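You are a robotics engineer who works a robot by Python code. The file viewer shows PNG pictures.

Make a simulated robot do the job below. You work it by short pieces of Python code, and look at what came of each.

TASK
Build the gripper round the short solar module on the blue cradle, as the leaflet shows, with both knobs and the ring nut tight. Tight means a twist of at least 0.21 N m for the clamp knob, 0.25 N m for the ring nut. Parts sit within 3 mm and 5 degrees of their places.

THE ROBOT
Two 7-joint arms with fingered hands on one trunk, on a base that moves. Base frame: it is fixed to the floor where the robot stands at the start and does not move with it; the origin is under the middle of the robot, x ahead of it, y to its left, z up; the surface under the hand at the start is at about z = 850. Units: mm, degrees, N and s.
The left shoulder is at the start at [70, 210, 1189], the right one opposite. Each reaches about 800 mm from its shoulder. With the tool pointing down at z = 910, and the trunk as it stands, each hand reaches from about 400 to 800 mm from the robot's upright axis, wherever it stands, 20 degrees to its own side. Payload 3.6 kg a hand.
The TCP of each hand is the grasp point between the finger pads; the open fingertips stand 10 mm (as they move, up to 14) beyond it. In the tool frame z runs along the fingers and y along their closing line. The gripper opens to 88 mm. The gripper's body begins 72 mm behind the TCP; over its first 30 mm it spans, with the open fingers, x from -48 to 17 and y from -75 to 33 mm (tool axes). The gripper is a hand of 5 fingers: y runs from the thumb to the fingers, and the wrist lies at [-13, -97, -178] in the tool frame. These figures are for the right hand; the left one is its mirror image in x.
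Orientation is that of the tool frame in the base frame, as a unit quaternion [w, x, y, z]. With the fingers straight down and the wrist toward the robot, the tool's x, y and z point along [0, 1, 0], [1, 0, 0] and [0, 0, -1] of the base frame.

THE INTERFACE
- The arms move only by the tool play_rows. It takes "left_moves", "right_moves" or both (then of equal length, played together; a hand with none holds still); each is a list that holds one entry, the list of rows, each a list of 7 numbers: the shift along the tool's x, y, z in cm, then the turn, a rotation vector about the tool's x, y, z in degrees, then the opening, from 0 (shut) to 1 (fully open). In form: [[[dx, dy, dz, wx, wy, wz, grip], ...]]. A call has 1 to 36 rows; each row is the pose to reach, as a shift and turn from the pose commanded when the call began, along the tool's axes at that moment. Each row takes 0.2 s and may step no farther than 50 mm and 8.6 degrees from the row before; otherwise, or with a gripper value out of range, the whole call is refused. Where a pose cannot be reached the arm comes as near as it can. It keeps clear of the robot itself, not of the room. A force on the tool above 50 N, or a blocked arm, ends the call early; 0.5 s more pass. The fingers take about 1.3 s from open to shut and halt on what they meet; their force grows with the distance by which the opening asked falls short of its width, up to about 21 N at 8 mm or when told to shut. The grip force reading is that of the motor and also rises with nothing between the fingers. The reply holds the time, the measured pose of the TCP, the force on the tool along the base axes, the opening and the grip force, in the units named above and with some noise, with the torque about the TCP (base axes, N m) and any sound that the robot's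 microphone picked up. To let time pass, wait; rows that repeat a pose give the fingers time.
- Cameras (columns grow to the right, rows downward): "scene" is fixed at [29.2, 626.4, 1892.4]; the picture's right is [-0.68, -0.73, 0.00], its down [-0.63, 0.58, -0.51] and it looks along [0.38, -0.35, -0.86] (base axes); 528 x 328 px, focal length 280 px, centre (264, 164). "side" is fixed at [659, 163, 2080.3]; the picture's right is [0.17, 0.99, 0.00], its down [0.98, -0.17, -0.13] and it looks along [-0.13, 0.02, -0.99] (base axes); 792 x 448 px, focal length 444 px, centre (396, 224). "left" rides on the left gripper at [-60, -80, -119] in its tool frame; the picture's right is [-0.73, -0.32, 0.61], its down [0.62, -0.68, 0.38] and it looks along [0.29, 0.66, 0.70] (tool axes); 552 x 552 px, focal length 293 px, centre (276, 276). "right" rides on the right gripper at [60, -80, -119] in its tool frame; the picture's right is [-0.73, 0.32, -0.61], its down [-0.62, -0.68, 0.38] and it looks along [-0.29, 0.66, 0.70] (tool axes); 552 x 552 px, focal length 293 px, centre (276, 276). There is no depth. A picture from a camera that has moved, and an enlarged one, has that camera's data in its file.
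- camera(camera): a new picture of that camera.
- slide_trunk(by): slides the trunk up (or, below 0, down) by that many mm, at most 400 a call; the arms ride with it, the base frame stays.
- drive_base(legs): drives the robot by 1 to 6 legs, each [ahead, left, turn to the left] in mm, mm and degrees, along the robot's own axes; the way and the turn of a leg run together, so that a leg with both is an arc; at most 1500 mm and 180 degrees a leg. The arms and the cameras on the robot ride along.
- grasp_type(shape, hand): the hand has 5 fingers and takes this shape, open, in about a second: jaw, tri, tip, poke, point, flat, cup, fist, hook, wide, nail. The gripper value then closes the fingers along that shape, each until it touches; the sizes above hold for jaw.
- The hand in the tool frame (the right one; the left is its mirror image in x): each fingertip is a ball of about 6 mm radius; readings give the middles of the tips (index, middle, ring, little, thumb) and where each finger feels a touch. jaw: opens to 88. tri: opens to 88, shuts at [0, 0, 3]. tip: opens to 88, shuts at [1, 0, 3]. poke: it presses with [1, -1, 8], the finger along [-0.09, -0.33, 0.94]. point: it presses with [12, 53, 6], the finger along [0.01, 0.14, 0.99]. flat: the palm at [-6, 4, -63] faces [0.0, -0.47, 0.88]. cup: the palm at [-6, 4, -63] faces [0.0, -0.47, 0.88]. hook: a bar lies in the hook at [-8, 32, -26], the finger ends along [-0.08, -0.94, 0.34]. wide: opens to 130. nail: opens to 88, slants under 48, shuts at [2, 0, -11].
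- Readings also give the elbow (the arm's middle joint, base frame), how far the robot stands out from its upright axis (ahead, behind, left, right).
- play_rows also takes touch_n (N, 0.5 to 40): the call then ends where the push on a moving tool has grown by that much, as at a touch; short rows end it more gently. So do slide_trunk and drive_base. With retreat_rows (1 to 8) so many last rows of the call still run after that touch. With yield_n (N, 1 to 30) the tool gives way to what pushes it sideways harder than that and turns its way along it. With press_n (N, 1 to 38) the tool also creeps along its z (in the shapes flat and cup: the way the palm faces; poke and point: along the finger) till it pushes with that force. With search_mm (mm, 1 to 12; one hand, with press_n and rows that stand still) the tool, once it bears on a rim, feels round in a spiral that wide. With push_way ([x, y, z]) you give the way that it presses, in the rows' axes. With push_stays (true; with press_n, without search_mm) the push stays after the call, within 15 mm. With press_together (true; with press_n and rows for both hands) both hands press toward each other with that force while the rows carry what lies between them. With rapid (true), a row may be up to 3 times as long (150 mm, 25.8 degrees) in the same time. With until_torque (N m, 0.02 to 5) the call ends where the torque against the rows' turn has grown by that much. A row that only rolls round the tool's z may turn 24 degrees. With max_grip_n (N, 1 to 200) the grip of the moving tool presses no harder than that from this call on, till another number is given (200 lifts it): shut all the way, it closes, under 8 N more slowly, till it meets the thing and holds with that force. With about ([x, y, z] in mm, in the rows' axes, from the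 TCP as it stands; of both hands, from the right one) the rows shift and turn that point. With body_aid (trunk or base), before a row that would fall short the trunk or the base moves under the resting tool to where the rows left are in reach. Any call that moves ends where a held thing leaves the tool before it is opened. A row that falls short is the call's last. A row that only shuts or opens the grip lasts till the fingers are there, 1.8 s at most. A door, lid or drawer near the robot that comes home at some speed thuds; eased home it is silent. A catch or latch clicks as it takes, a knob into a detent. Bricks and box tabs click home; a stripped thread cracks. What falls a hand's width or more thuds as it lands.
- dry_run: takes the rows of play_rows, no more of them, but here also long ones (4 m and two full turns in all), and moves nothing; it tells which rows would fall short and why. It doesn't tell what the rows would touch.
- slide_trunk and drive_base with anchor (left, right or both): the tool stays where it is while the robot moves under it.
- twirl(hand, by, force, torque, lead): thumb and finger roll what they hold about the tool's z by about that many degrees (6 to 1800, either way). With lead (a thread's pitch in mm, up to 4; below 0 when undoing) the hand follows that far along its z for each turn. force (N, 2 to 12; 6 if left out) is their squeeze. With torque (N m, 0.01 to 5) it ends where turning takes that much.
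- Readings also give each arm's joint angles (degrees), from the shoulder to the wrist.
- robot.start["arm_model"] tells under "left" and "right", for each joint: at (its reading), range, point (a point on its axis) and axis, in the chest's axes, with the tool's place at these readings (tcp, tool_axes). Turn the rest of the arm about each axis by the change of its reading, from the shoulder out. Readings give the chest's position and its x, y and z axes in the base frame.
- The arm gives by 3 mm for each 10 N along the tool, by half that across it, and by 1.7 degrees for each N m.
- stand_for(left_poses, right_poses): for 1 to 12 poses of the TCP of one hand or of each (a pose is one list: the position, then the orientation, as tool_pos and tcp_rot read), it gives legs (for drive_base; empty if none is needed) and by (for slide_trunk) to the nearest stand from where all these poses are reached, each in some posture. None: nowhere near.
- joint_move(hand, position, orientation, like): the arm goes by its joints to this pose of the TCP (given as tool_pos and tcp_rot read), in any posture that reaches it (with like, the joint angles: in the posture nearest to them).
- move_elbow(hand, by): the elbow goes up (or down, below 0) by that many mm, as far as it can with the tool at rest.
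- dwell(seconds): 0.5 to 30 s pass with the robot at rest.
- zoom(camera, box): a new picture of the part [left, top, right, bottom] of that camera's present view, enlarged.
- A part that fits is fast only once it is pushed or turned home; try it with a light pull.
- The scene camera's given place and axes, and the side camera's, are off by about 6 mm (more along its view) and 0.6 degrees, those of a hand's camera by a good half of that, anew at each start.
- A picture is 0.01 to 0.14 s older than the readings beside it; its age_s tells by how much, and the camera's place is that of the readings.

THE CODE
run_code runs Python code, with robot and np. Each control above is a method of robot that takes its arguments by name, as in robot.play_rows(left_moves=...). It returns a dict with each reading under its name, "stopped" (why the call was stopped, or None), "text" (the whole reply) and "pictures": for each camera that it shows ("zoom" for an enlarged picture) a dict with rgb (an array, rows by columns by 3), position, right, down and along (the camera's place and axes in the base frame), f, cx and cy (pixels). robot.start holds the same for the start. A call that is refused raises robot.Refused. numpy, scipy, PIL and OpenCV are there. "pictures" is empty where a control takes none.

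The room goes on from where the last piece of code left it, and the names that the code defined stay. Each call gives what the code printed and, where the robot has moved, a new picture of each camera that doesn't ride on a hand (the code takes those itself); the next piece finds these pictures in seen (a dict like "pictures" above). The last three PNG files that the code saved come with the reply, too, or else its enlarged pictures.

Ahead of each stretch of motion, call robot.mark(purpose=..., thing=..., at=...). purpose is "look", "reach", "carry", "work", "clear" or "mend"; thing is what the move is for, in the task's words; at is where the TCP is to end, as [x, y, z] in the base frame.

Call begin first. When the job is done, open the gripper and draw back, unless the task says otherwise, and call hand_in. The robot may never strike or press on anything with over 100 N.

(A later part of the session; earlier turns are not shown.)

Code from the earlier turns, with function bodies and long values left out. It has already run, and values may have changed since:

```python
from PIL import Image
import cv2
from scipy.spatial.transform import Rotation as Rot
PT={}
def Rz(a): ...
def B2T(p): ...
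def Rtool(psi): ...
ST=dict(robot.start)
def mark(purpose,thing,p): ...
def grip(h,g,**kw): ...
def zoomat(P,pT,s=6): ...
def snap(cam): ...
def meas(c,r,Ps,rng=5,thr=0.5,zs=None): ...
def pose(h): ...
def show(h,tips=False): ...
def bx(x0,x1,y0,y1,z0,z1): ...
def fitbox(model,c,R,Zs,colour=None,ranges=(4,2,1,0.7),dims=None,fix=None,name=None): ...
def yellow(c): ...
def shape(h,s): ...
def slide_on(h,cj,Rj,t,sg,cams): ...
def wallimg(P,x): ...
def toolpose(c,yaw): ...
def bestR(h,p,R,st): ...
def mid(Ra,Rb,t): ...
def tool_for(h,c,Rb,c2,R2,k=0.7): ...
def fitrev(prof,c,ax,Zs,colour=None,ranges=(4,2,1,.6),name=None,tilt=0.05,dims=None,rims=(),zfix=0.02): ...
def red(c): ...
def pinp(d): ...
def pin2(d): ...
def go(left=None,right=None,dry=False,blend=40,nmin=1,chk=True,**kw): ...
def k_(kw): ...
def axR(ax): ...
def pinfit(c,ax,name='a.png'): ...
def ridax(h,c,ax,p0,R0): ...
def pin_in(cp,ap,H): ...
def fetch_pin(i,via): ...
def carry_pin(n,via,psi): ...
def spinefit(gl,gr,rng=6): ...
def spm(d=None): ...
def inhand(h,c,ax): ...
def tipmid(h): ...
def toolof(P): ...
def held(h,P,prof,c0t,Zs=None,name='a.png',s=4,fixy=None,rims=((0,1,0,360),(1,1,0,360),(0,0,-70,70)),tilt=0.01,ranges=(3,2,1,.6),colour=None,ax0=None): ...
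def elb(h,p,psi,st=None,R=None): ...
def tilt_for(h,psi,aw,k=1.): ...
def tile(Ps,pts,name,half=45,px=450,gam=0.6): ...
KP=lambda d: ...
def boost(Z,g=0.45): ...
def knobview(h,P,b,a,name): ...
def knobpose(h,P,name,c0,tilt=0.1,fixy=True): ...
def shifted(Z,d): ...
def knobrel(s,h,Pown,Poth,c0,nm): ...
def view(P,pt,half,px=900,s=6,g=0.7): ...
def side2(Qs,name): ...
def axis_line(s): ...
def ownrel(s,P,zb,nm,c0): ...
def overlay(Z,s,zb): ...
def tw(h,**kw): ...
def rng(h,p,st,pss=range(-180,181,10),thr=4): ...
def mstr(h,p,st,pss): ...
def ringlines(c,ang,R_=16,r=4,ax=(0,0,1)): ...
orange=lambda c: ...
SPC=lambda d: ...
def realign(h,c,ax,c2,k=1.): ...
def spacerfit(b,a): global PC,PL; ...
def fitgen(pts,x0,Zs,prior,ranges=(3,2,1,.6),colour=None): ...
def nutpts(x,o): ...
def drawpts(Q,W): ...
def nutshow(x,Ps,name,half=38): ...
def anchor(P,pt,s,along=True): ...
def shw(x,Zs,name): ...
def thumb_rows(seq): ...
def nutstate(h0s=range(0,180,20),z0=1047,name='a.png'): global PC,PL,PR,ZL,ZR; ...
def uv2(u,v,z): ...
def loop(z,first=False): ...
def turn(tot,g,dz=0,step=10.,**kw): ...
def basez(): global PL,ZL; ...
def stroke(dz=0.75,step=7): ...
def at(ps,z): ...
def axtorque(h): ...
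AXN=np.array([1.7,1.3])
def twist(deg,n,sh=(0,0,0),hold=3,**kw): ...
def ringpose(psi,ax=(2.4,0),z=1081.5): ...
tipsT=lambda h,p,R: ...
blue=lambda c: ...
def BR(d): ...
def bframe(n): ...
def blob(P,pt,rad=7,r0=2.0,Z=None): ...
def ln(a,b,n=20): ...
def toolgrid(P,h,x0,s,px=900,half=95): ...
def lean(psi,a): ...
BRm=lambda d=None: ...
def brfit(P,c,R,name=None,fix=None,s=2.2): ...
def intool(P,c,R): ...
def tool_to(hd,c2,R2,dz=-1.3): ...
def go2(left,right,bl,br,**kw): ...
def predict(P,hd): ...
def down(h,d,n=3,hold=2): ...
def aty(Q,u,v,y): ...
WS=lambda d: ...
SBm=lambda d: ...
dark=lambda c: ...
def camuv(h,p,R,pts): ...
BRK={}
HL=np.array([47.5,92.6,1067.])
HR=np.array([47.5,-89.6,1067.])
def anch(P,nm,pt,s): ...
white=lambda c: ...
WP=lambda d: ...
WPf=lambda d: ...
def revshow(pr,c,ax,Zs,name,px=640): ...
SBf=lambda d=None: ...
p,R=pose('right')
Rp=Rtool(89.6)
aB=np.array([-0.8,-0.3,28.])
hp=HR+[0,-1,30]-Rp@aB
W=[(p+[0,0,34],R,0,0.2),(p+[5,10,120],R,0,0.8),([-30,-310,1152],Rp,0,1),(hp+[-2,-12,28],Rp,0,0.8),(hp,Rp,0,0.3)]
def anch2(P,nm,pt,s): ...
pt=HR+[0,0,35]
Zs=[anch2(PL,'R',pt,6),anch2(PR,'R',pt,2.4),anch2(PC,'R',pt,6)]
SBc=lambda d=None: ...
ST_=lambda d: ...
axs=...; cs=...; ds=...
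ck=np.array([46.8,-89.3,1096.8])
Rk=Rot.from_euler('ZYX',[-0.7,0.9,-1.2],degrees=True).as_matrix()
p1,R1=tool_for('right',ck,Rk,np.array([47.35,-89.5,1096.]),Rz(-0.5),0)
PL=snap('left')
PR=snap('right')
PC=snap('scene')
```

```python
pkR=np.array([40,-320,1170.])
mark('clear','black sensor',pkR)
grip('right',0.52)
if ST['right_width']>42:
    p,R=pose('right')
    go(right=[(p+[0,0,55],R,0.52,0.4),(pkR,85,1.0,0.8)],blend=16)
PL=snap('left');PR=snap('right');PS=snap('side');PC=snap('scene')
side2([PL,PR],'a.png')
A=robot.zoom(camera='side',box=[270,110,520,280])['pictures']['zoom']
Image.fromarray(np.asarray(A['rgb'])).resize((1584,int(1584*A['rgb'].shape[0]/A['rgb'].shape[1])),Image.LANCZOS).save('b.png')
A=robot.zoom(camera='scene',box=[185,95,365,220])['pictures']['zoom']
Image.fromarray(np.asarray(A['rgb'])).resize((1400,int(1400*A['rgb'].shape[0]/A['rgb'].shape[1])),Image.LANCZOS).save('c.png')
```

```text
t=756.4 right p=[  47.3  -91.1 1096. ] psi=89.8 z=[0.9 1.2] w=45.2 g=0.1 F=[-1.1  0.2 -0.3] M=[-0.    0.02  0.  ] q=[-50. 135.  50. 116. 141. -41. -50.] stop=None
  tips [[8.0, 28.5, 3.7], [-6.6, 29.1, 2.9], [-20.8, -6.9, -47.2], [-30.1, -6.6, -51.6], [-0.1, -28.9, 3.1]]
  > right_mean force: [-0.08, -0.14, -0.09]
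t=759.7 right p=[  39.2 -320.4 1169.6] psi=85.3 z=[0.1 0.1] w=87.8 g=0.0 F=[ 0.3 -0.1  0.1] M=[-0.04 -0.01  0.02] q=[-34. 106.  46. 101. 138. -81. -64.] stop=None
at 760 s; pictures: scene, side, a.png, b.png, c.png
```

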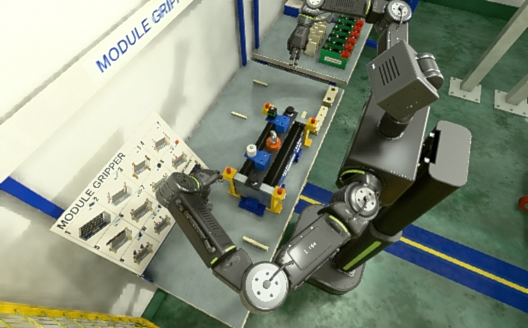

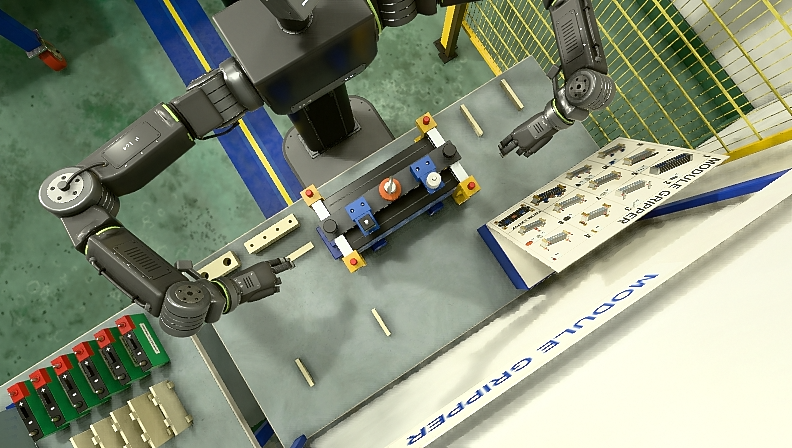

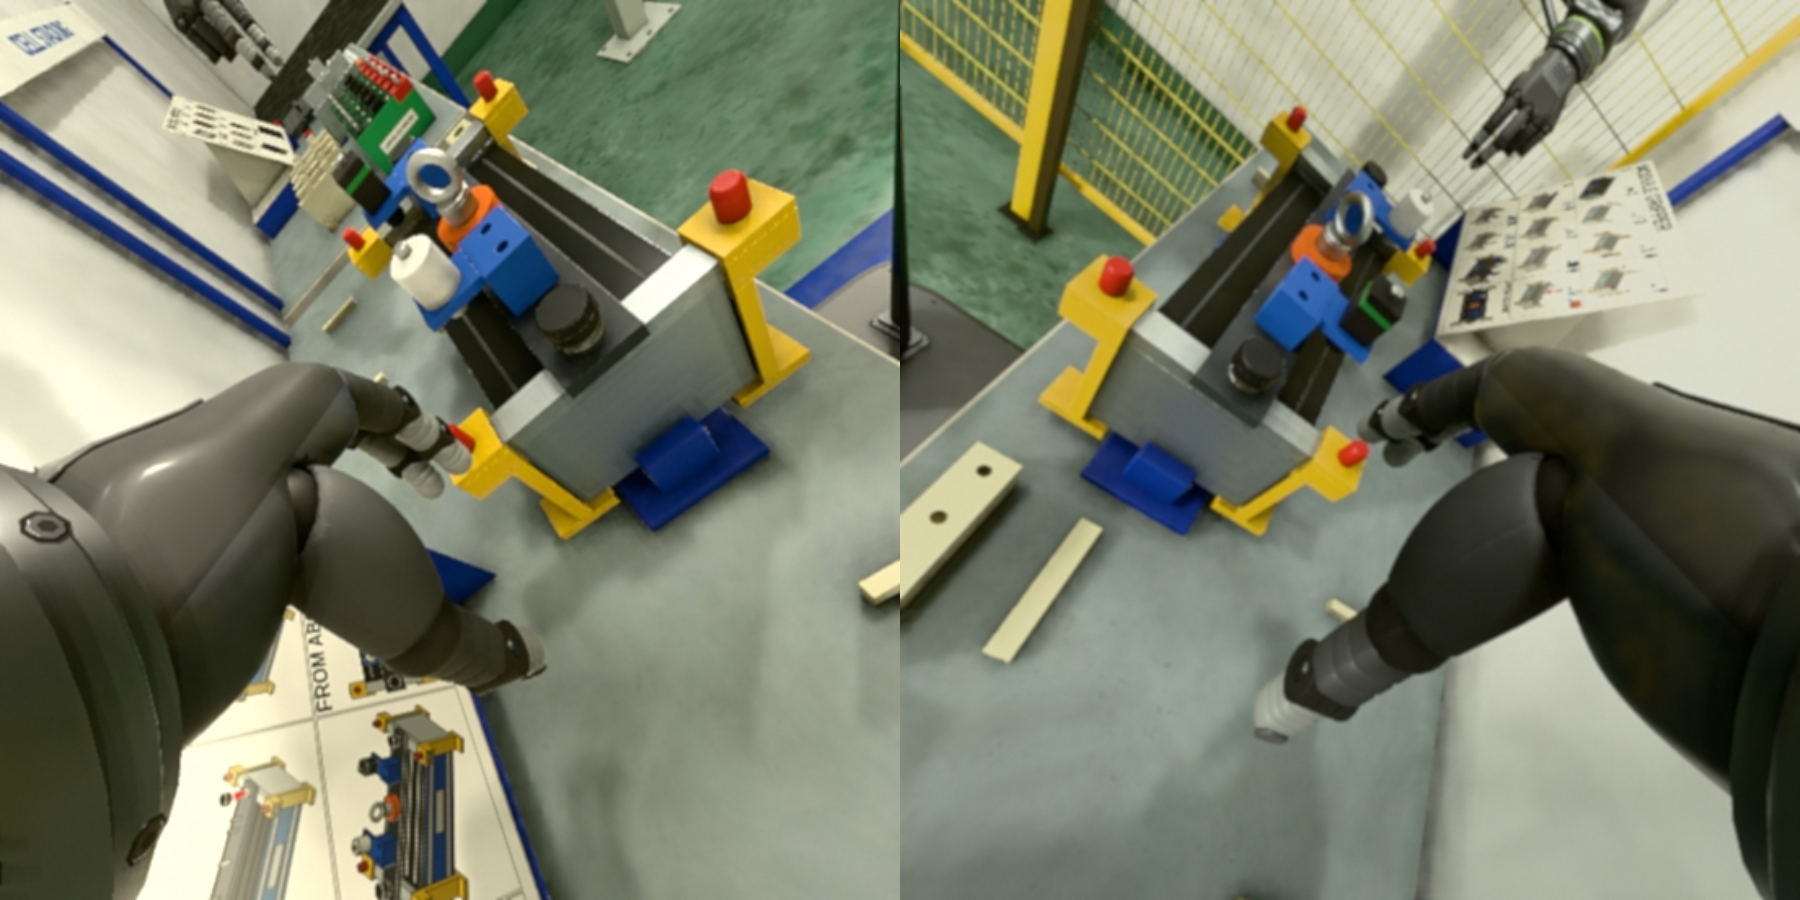

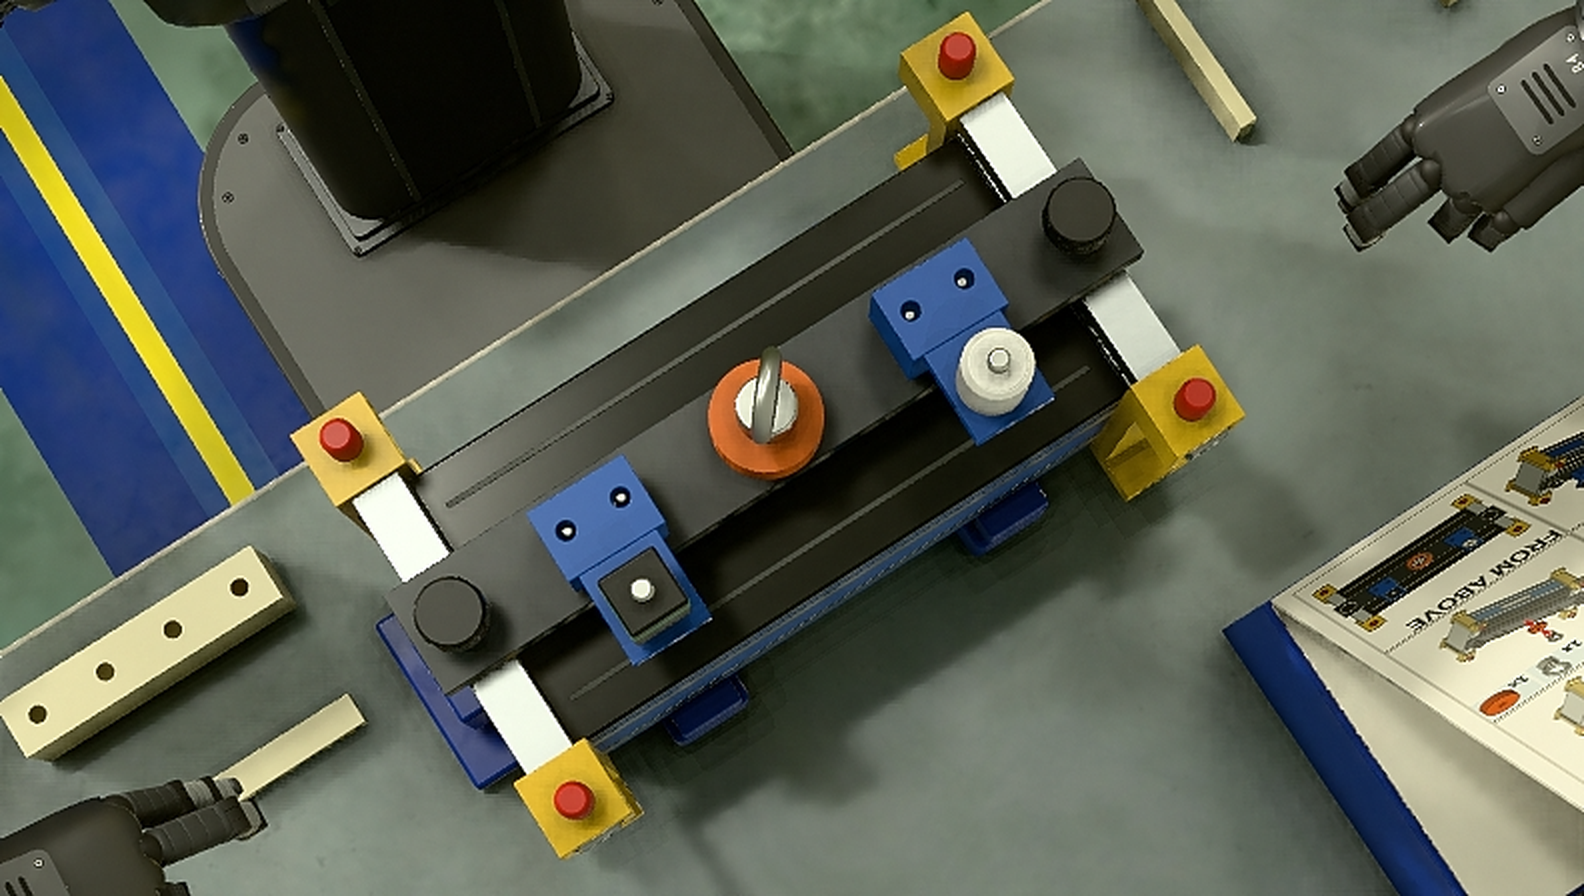

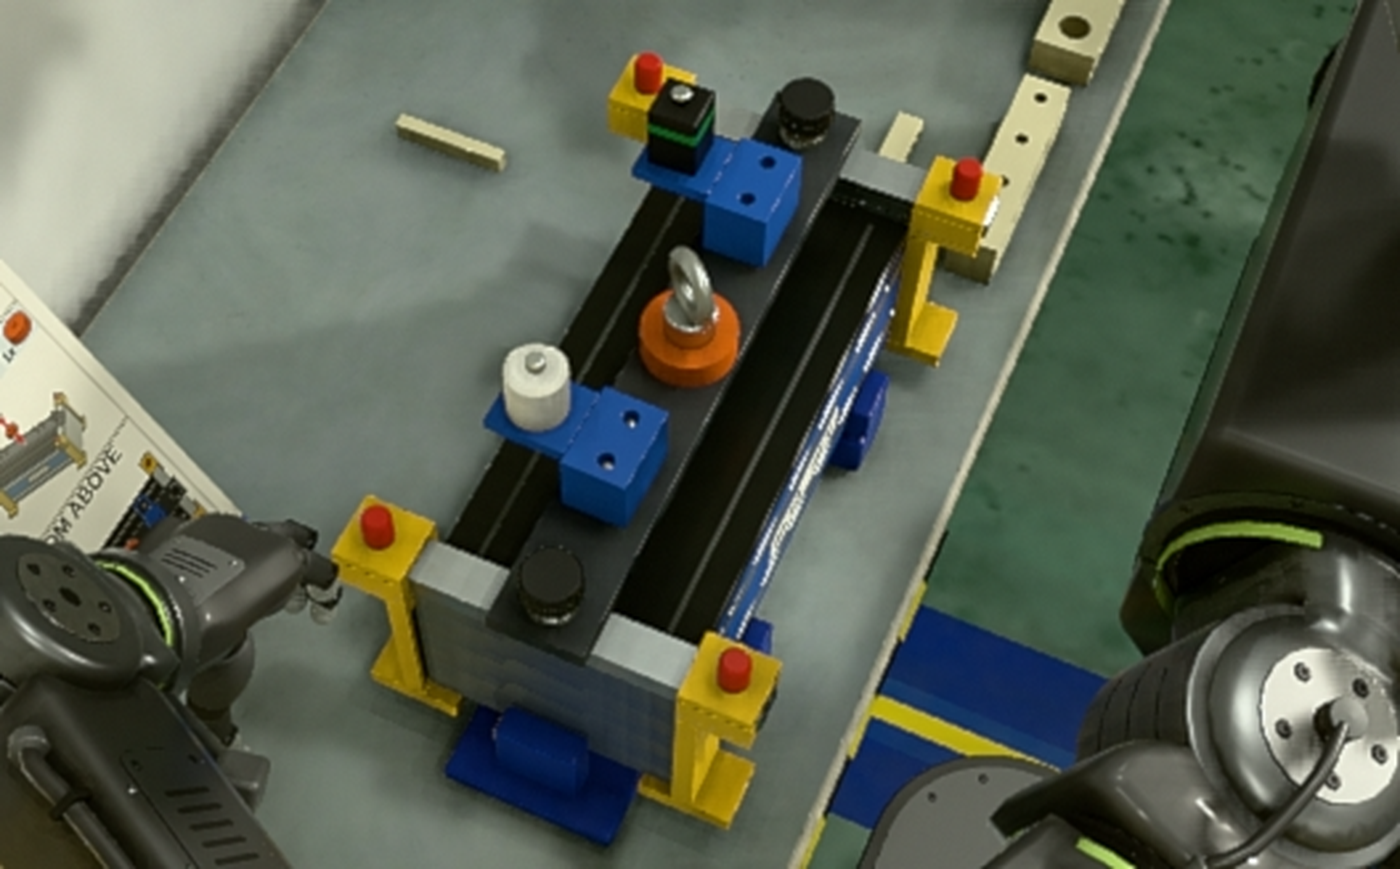

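```python
print('black');Zs=[zoomat(PS,HR+[0,0,20],6),zoomat(PC,HR+[0,0,20],6)]
fitbox(SBc,HR,Rz(0),Zs,dark,(2,1.5,1,.6),fix=[.02,.02,.02,.1,.1,.02])
fitbox(SBc,HR,Rz(0),[anch2(PL,'R',HR+[0,0,20],6),anch2(PR,'R',HR+[0,0,20],5),Zs[1]],dark,(2,1.5,1,.6),fix=[.02,.02,.02,.1,.1,.02],name='a.png')
print('white');fitrev(WPf,HL,(0,0,1),[zoomat(PS,HL+[0,0,20],6),zoomat(PC,HL+[0,0,20],6)],white,(2,1.5,1,.6),None,tilt=.1,dims=[16],rims=[(0,0,-70,70),(1,1,0,360),(4,1,0,360)])
for nm in 'RL':
    c,R,hb=BRK[nm];print('bracket',nm,end='');fitbox(BRm,c,R,[zoomat(PS,c+[25,0,-10],6),zoomat(PC,c+[20,0,-15],6)],blue,(2,1,.6))
print('red pins');RP=[]
for x in(-98,98):
    for y in(-168,168):
        c,ax=fitrev([(8,0,8,13),(8,13,6.3,18)],[x+1.3,y+1.3,1026],(0,0,1),[zoomat(PS,np.array([x,y,1035.]),6),zoomat(PC,np.array([x,y,1035.]),6)],red,(4,2,1,.6),None,tilt=1,rims=[(1,1,0,360),(0,0,-70,70)]);RP.append(c)
print('centre of the four',np.mean(RP,0))
print('knobs');[meas(k,15.5,[PS,PC],rng=3,thr=.3) for k in([2.3,169.3,1057],[1.2,-166.2,1057])]
ZR=anchor(PR,[*AXN,1072],6) if False else zoomat(PR,np.array([*AXN,1072]),6)
xg=fitgen(nutpts,[*AXN,1044,138.8,0,0,16.7,4.4,36.7,14,18],[zoomat(PS,np.array([*AXN,1072]),6),zoomat(PC,np.array([*AXN,1072]),6)],[.1,.1,.1,.02,1,1,2,2,1,2,2])
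side2([view(PL,[2,169,1015],60,900,3.5),view(PR,[1,-166,1015],60,900,3.5)],'b.png')
```

```text
black
  fit [  47.89  -89.99 1067.33] yaw,pitch,roll [ 0.74 -0.02  0.36] n [72, 72] inl 0.99 
  fit [   2.65  -91.   1066.86] yaw,pitch,roll [-0.71  0.53 -0.07] n [53] inl 0.95 
left [ 1.4 -2.2 -0. ]
  fit [   1.52  -90.87 1067.71] yaw,pitch,roll [-0.8   0.47 -0.  ] n [92] inl 0.82 
right [ 0.2 -2.   0.8]
  fit [  47.16  -89.53 1067.07] yaw,pitch,roll [0.99 1.5  0.67] n [72, 68, 72] inl 0.92 
white
  rev [  47.13   91.8  1067.4 ] tilt [ 0.12 -0.16] n [141, 141] inl 0.8 [16.52]
bracket R  fit [   1.66  -88.78 1067.11] yaw,pitch,roll [-0.86  0.88  0.06] n [107, 94] inl 1.0 
bracket L  fit [   1.92   92.19 1066.79] yaw,pitch,roll [-0.34  0.35  0.25] n [112, 95] inl 0.92 
red pins
  rev [ -95.42 -166.07 1025.57] tilt [-3.03 -0.73] n [73, 73] inl 0.95 
  rev [ -95.34  169.54 1025.96] tilt [-1.36 -0.05] n [73, 73] inl 0.91 
  rev [ 100.28 -164.52 1024.53] tilt [-2.07 -1.99] n [73, 73] inl 0.96 
  rev [  99.91  170.85 1026.01] tilt [-2.09  0.14] n [73, 73] inl 0.87 
centre of the four [   2.36    2.45 1025.52]
knobs
  meas [   1.64  170.24 1057.2 ]  side:(1.6,170.2) r15.0 q0.68 scene:(1.6,170.2) r15.1 q0.51
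  meas [   1.96 -165.36 1055.66]  side:(1.5,-165.6) r15.1 q0.60 scene:(2.4,-165.1) r15.6 q0.58
  gen [   1.76    1.6  1045.06  139.14    0.02    0.41   16.74    4.54   36.87   13.81   18.  ] n [89, 88] inl 0.97
at 760 s; pictures: a.png, b.png
```

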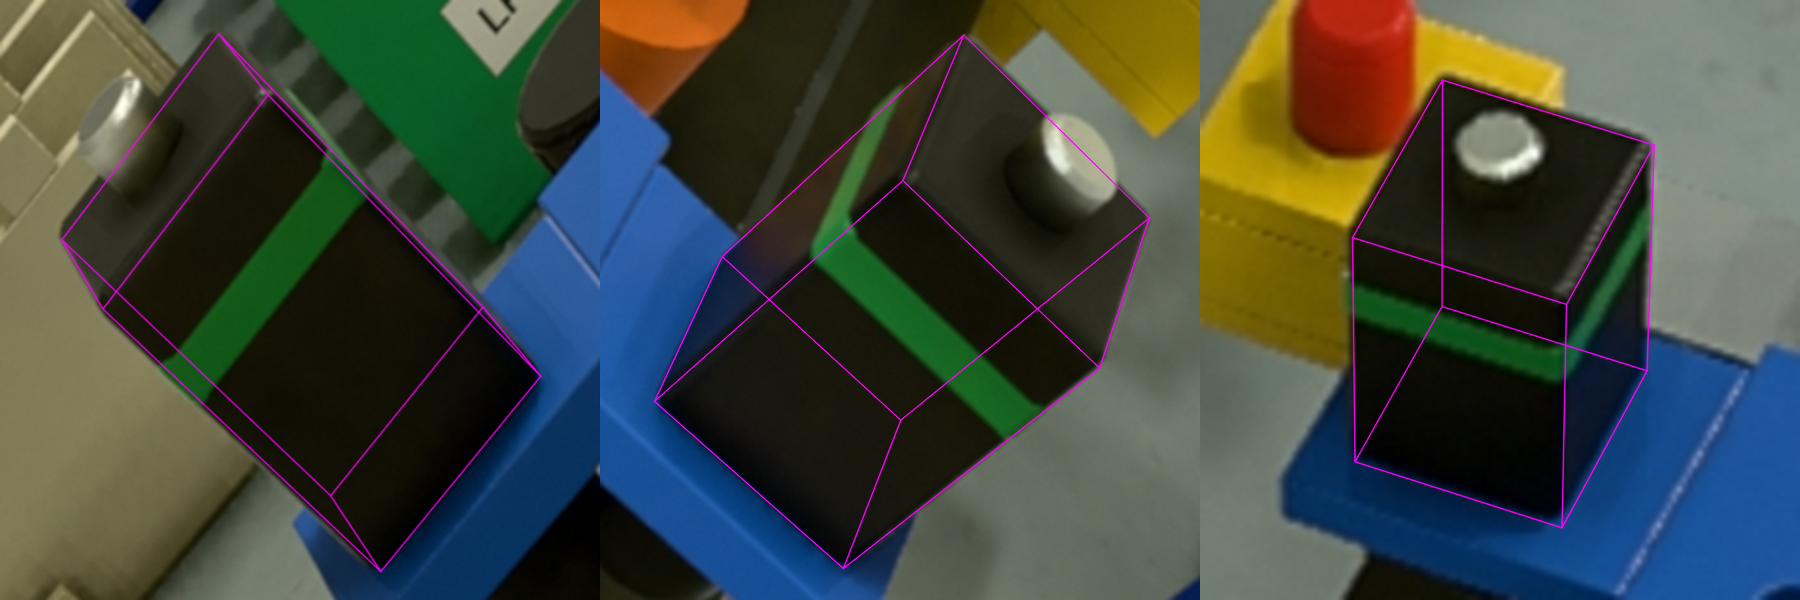

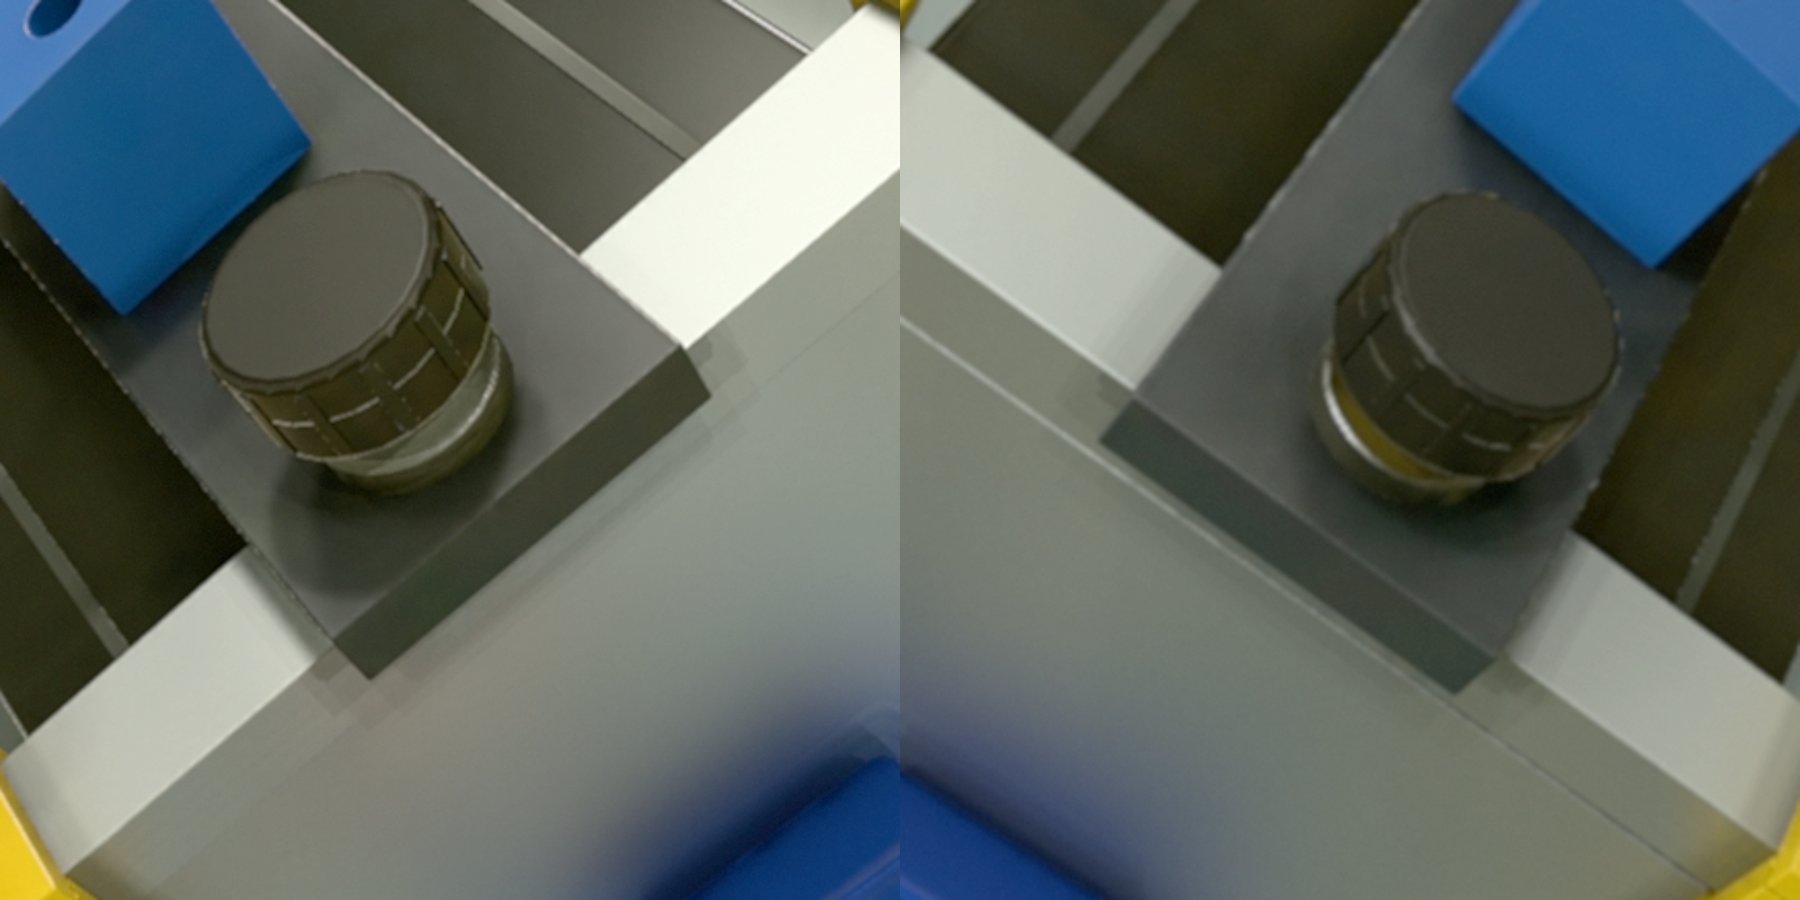

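```python
S0=np.asarray(robot.start['pictures']['side']['rgb']);S1=np.asarray(PS['rgb'])
Image.fromarray(np.vstack([cv2.resize(S0,(1386,784),interpolation=cv2.INTER_CUBIC),cv2.resize(S1,(1386,784),interpolation=cv2.INTER_CUBIC)])).save('a.png')
mc=np.mean([B2T(PT[k]) for k in('MLF','MRF','MLN','MRN')],0);print('module centre as measured earlier',mc)
```

```text
module centre as measured earlier [  2.18   1.98 999.09]
at 760 s; pictures: a.png
```

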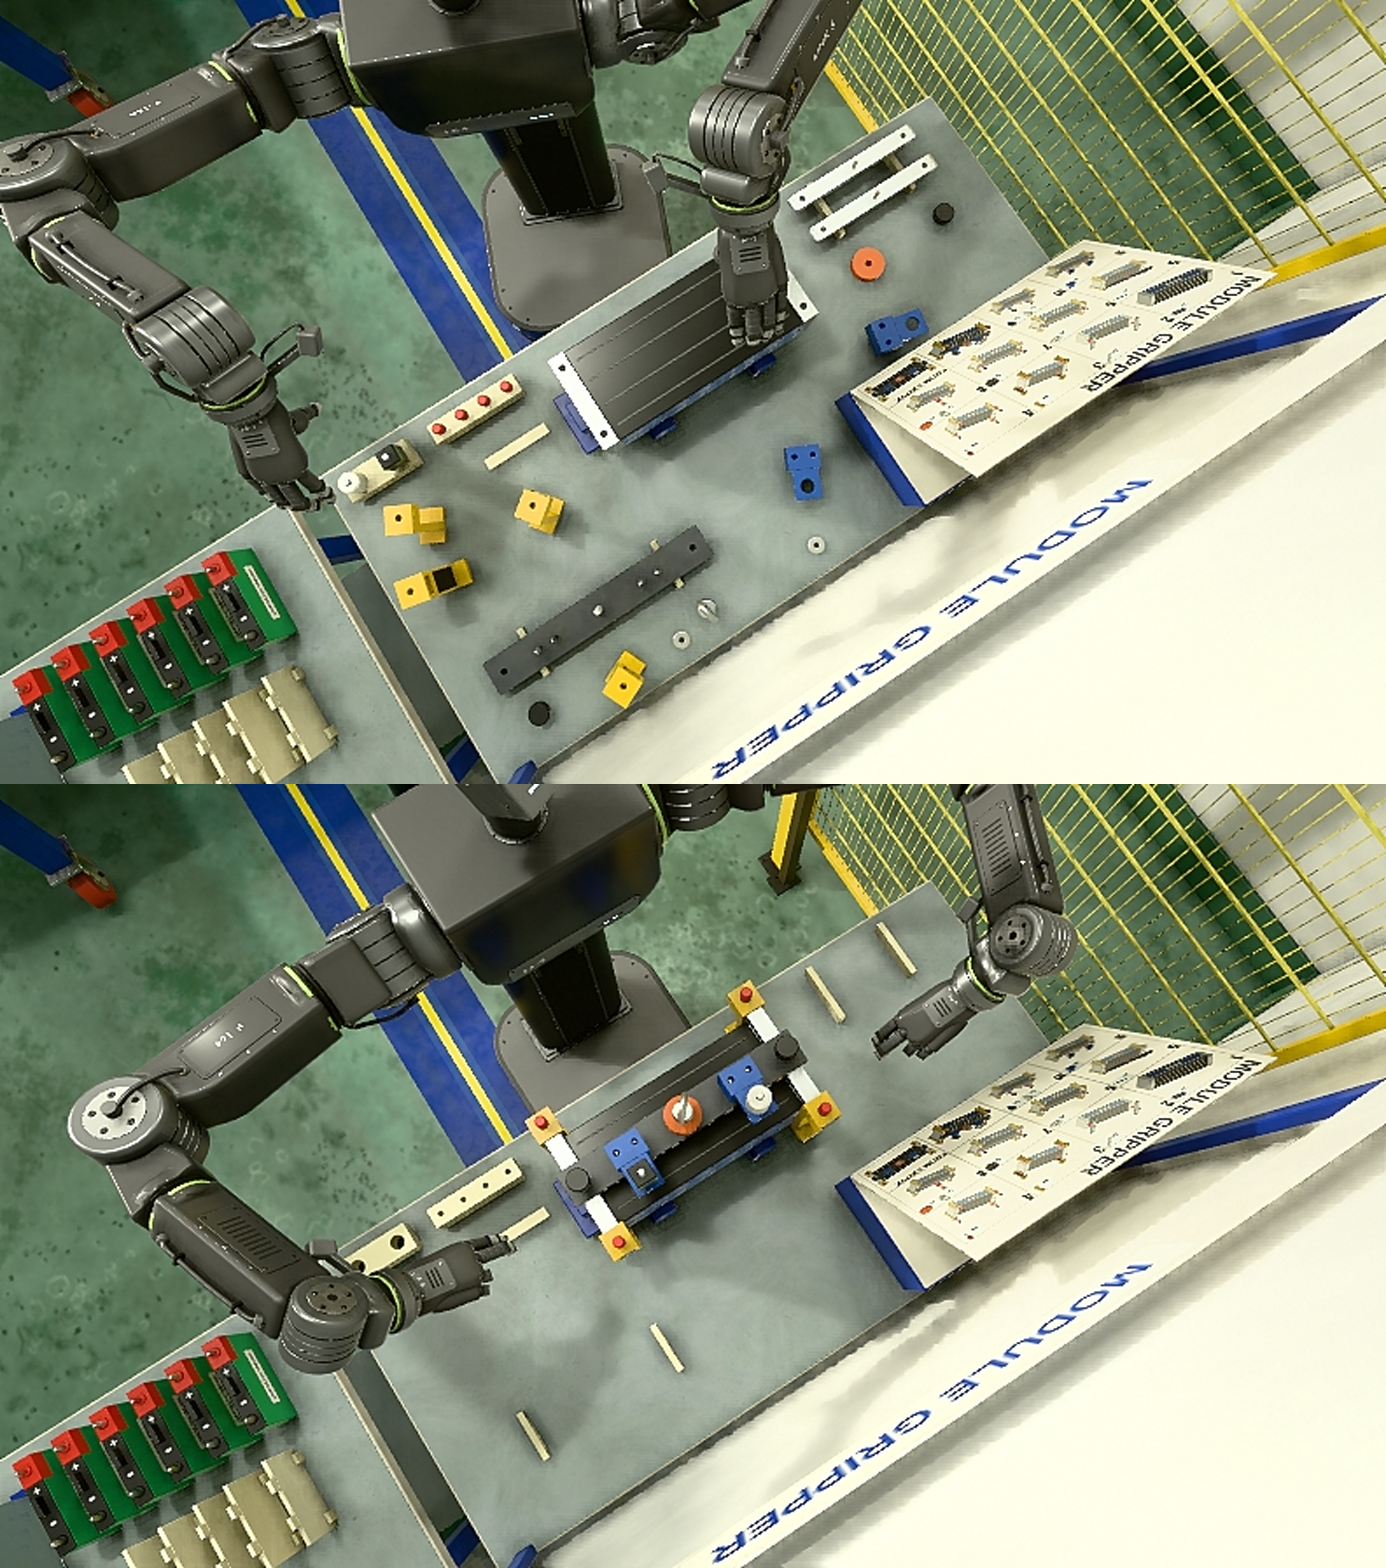

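Request:
hand_in()

```text
Handed in.
```

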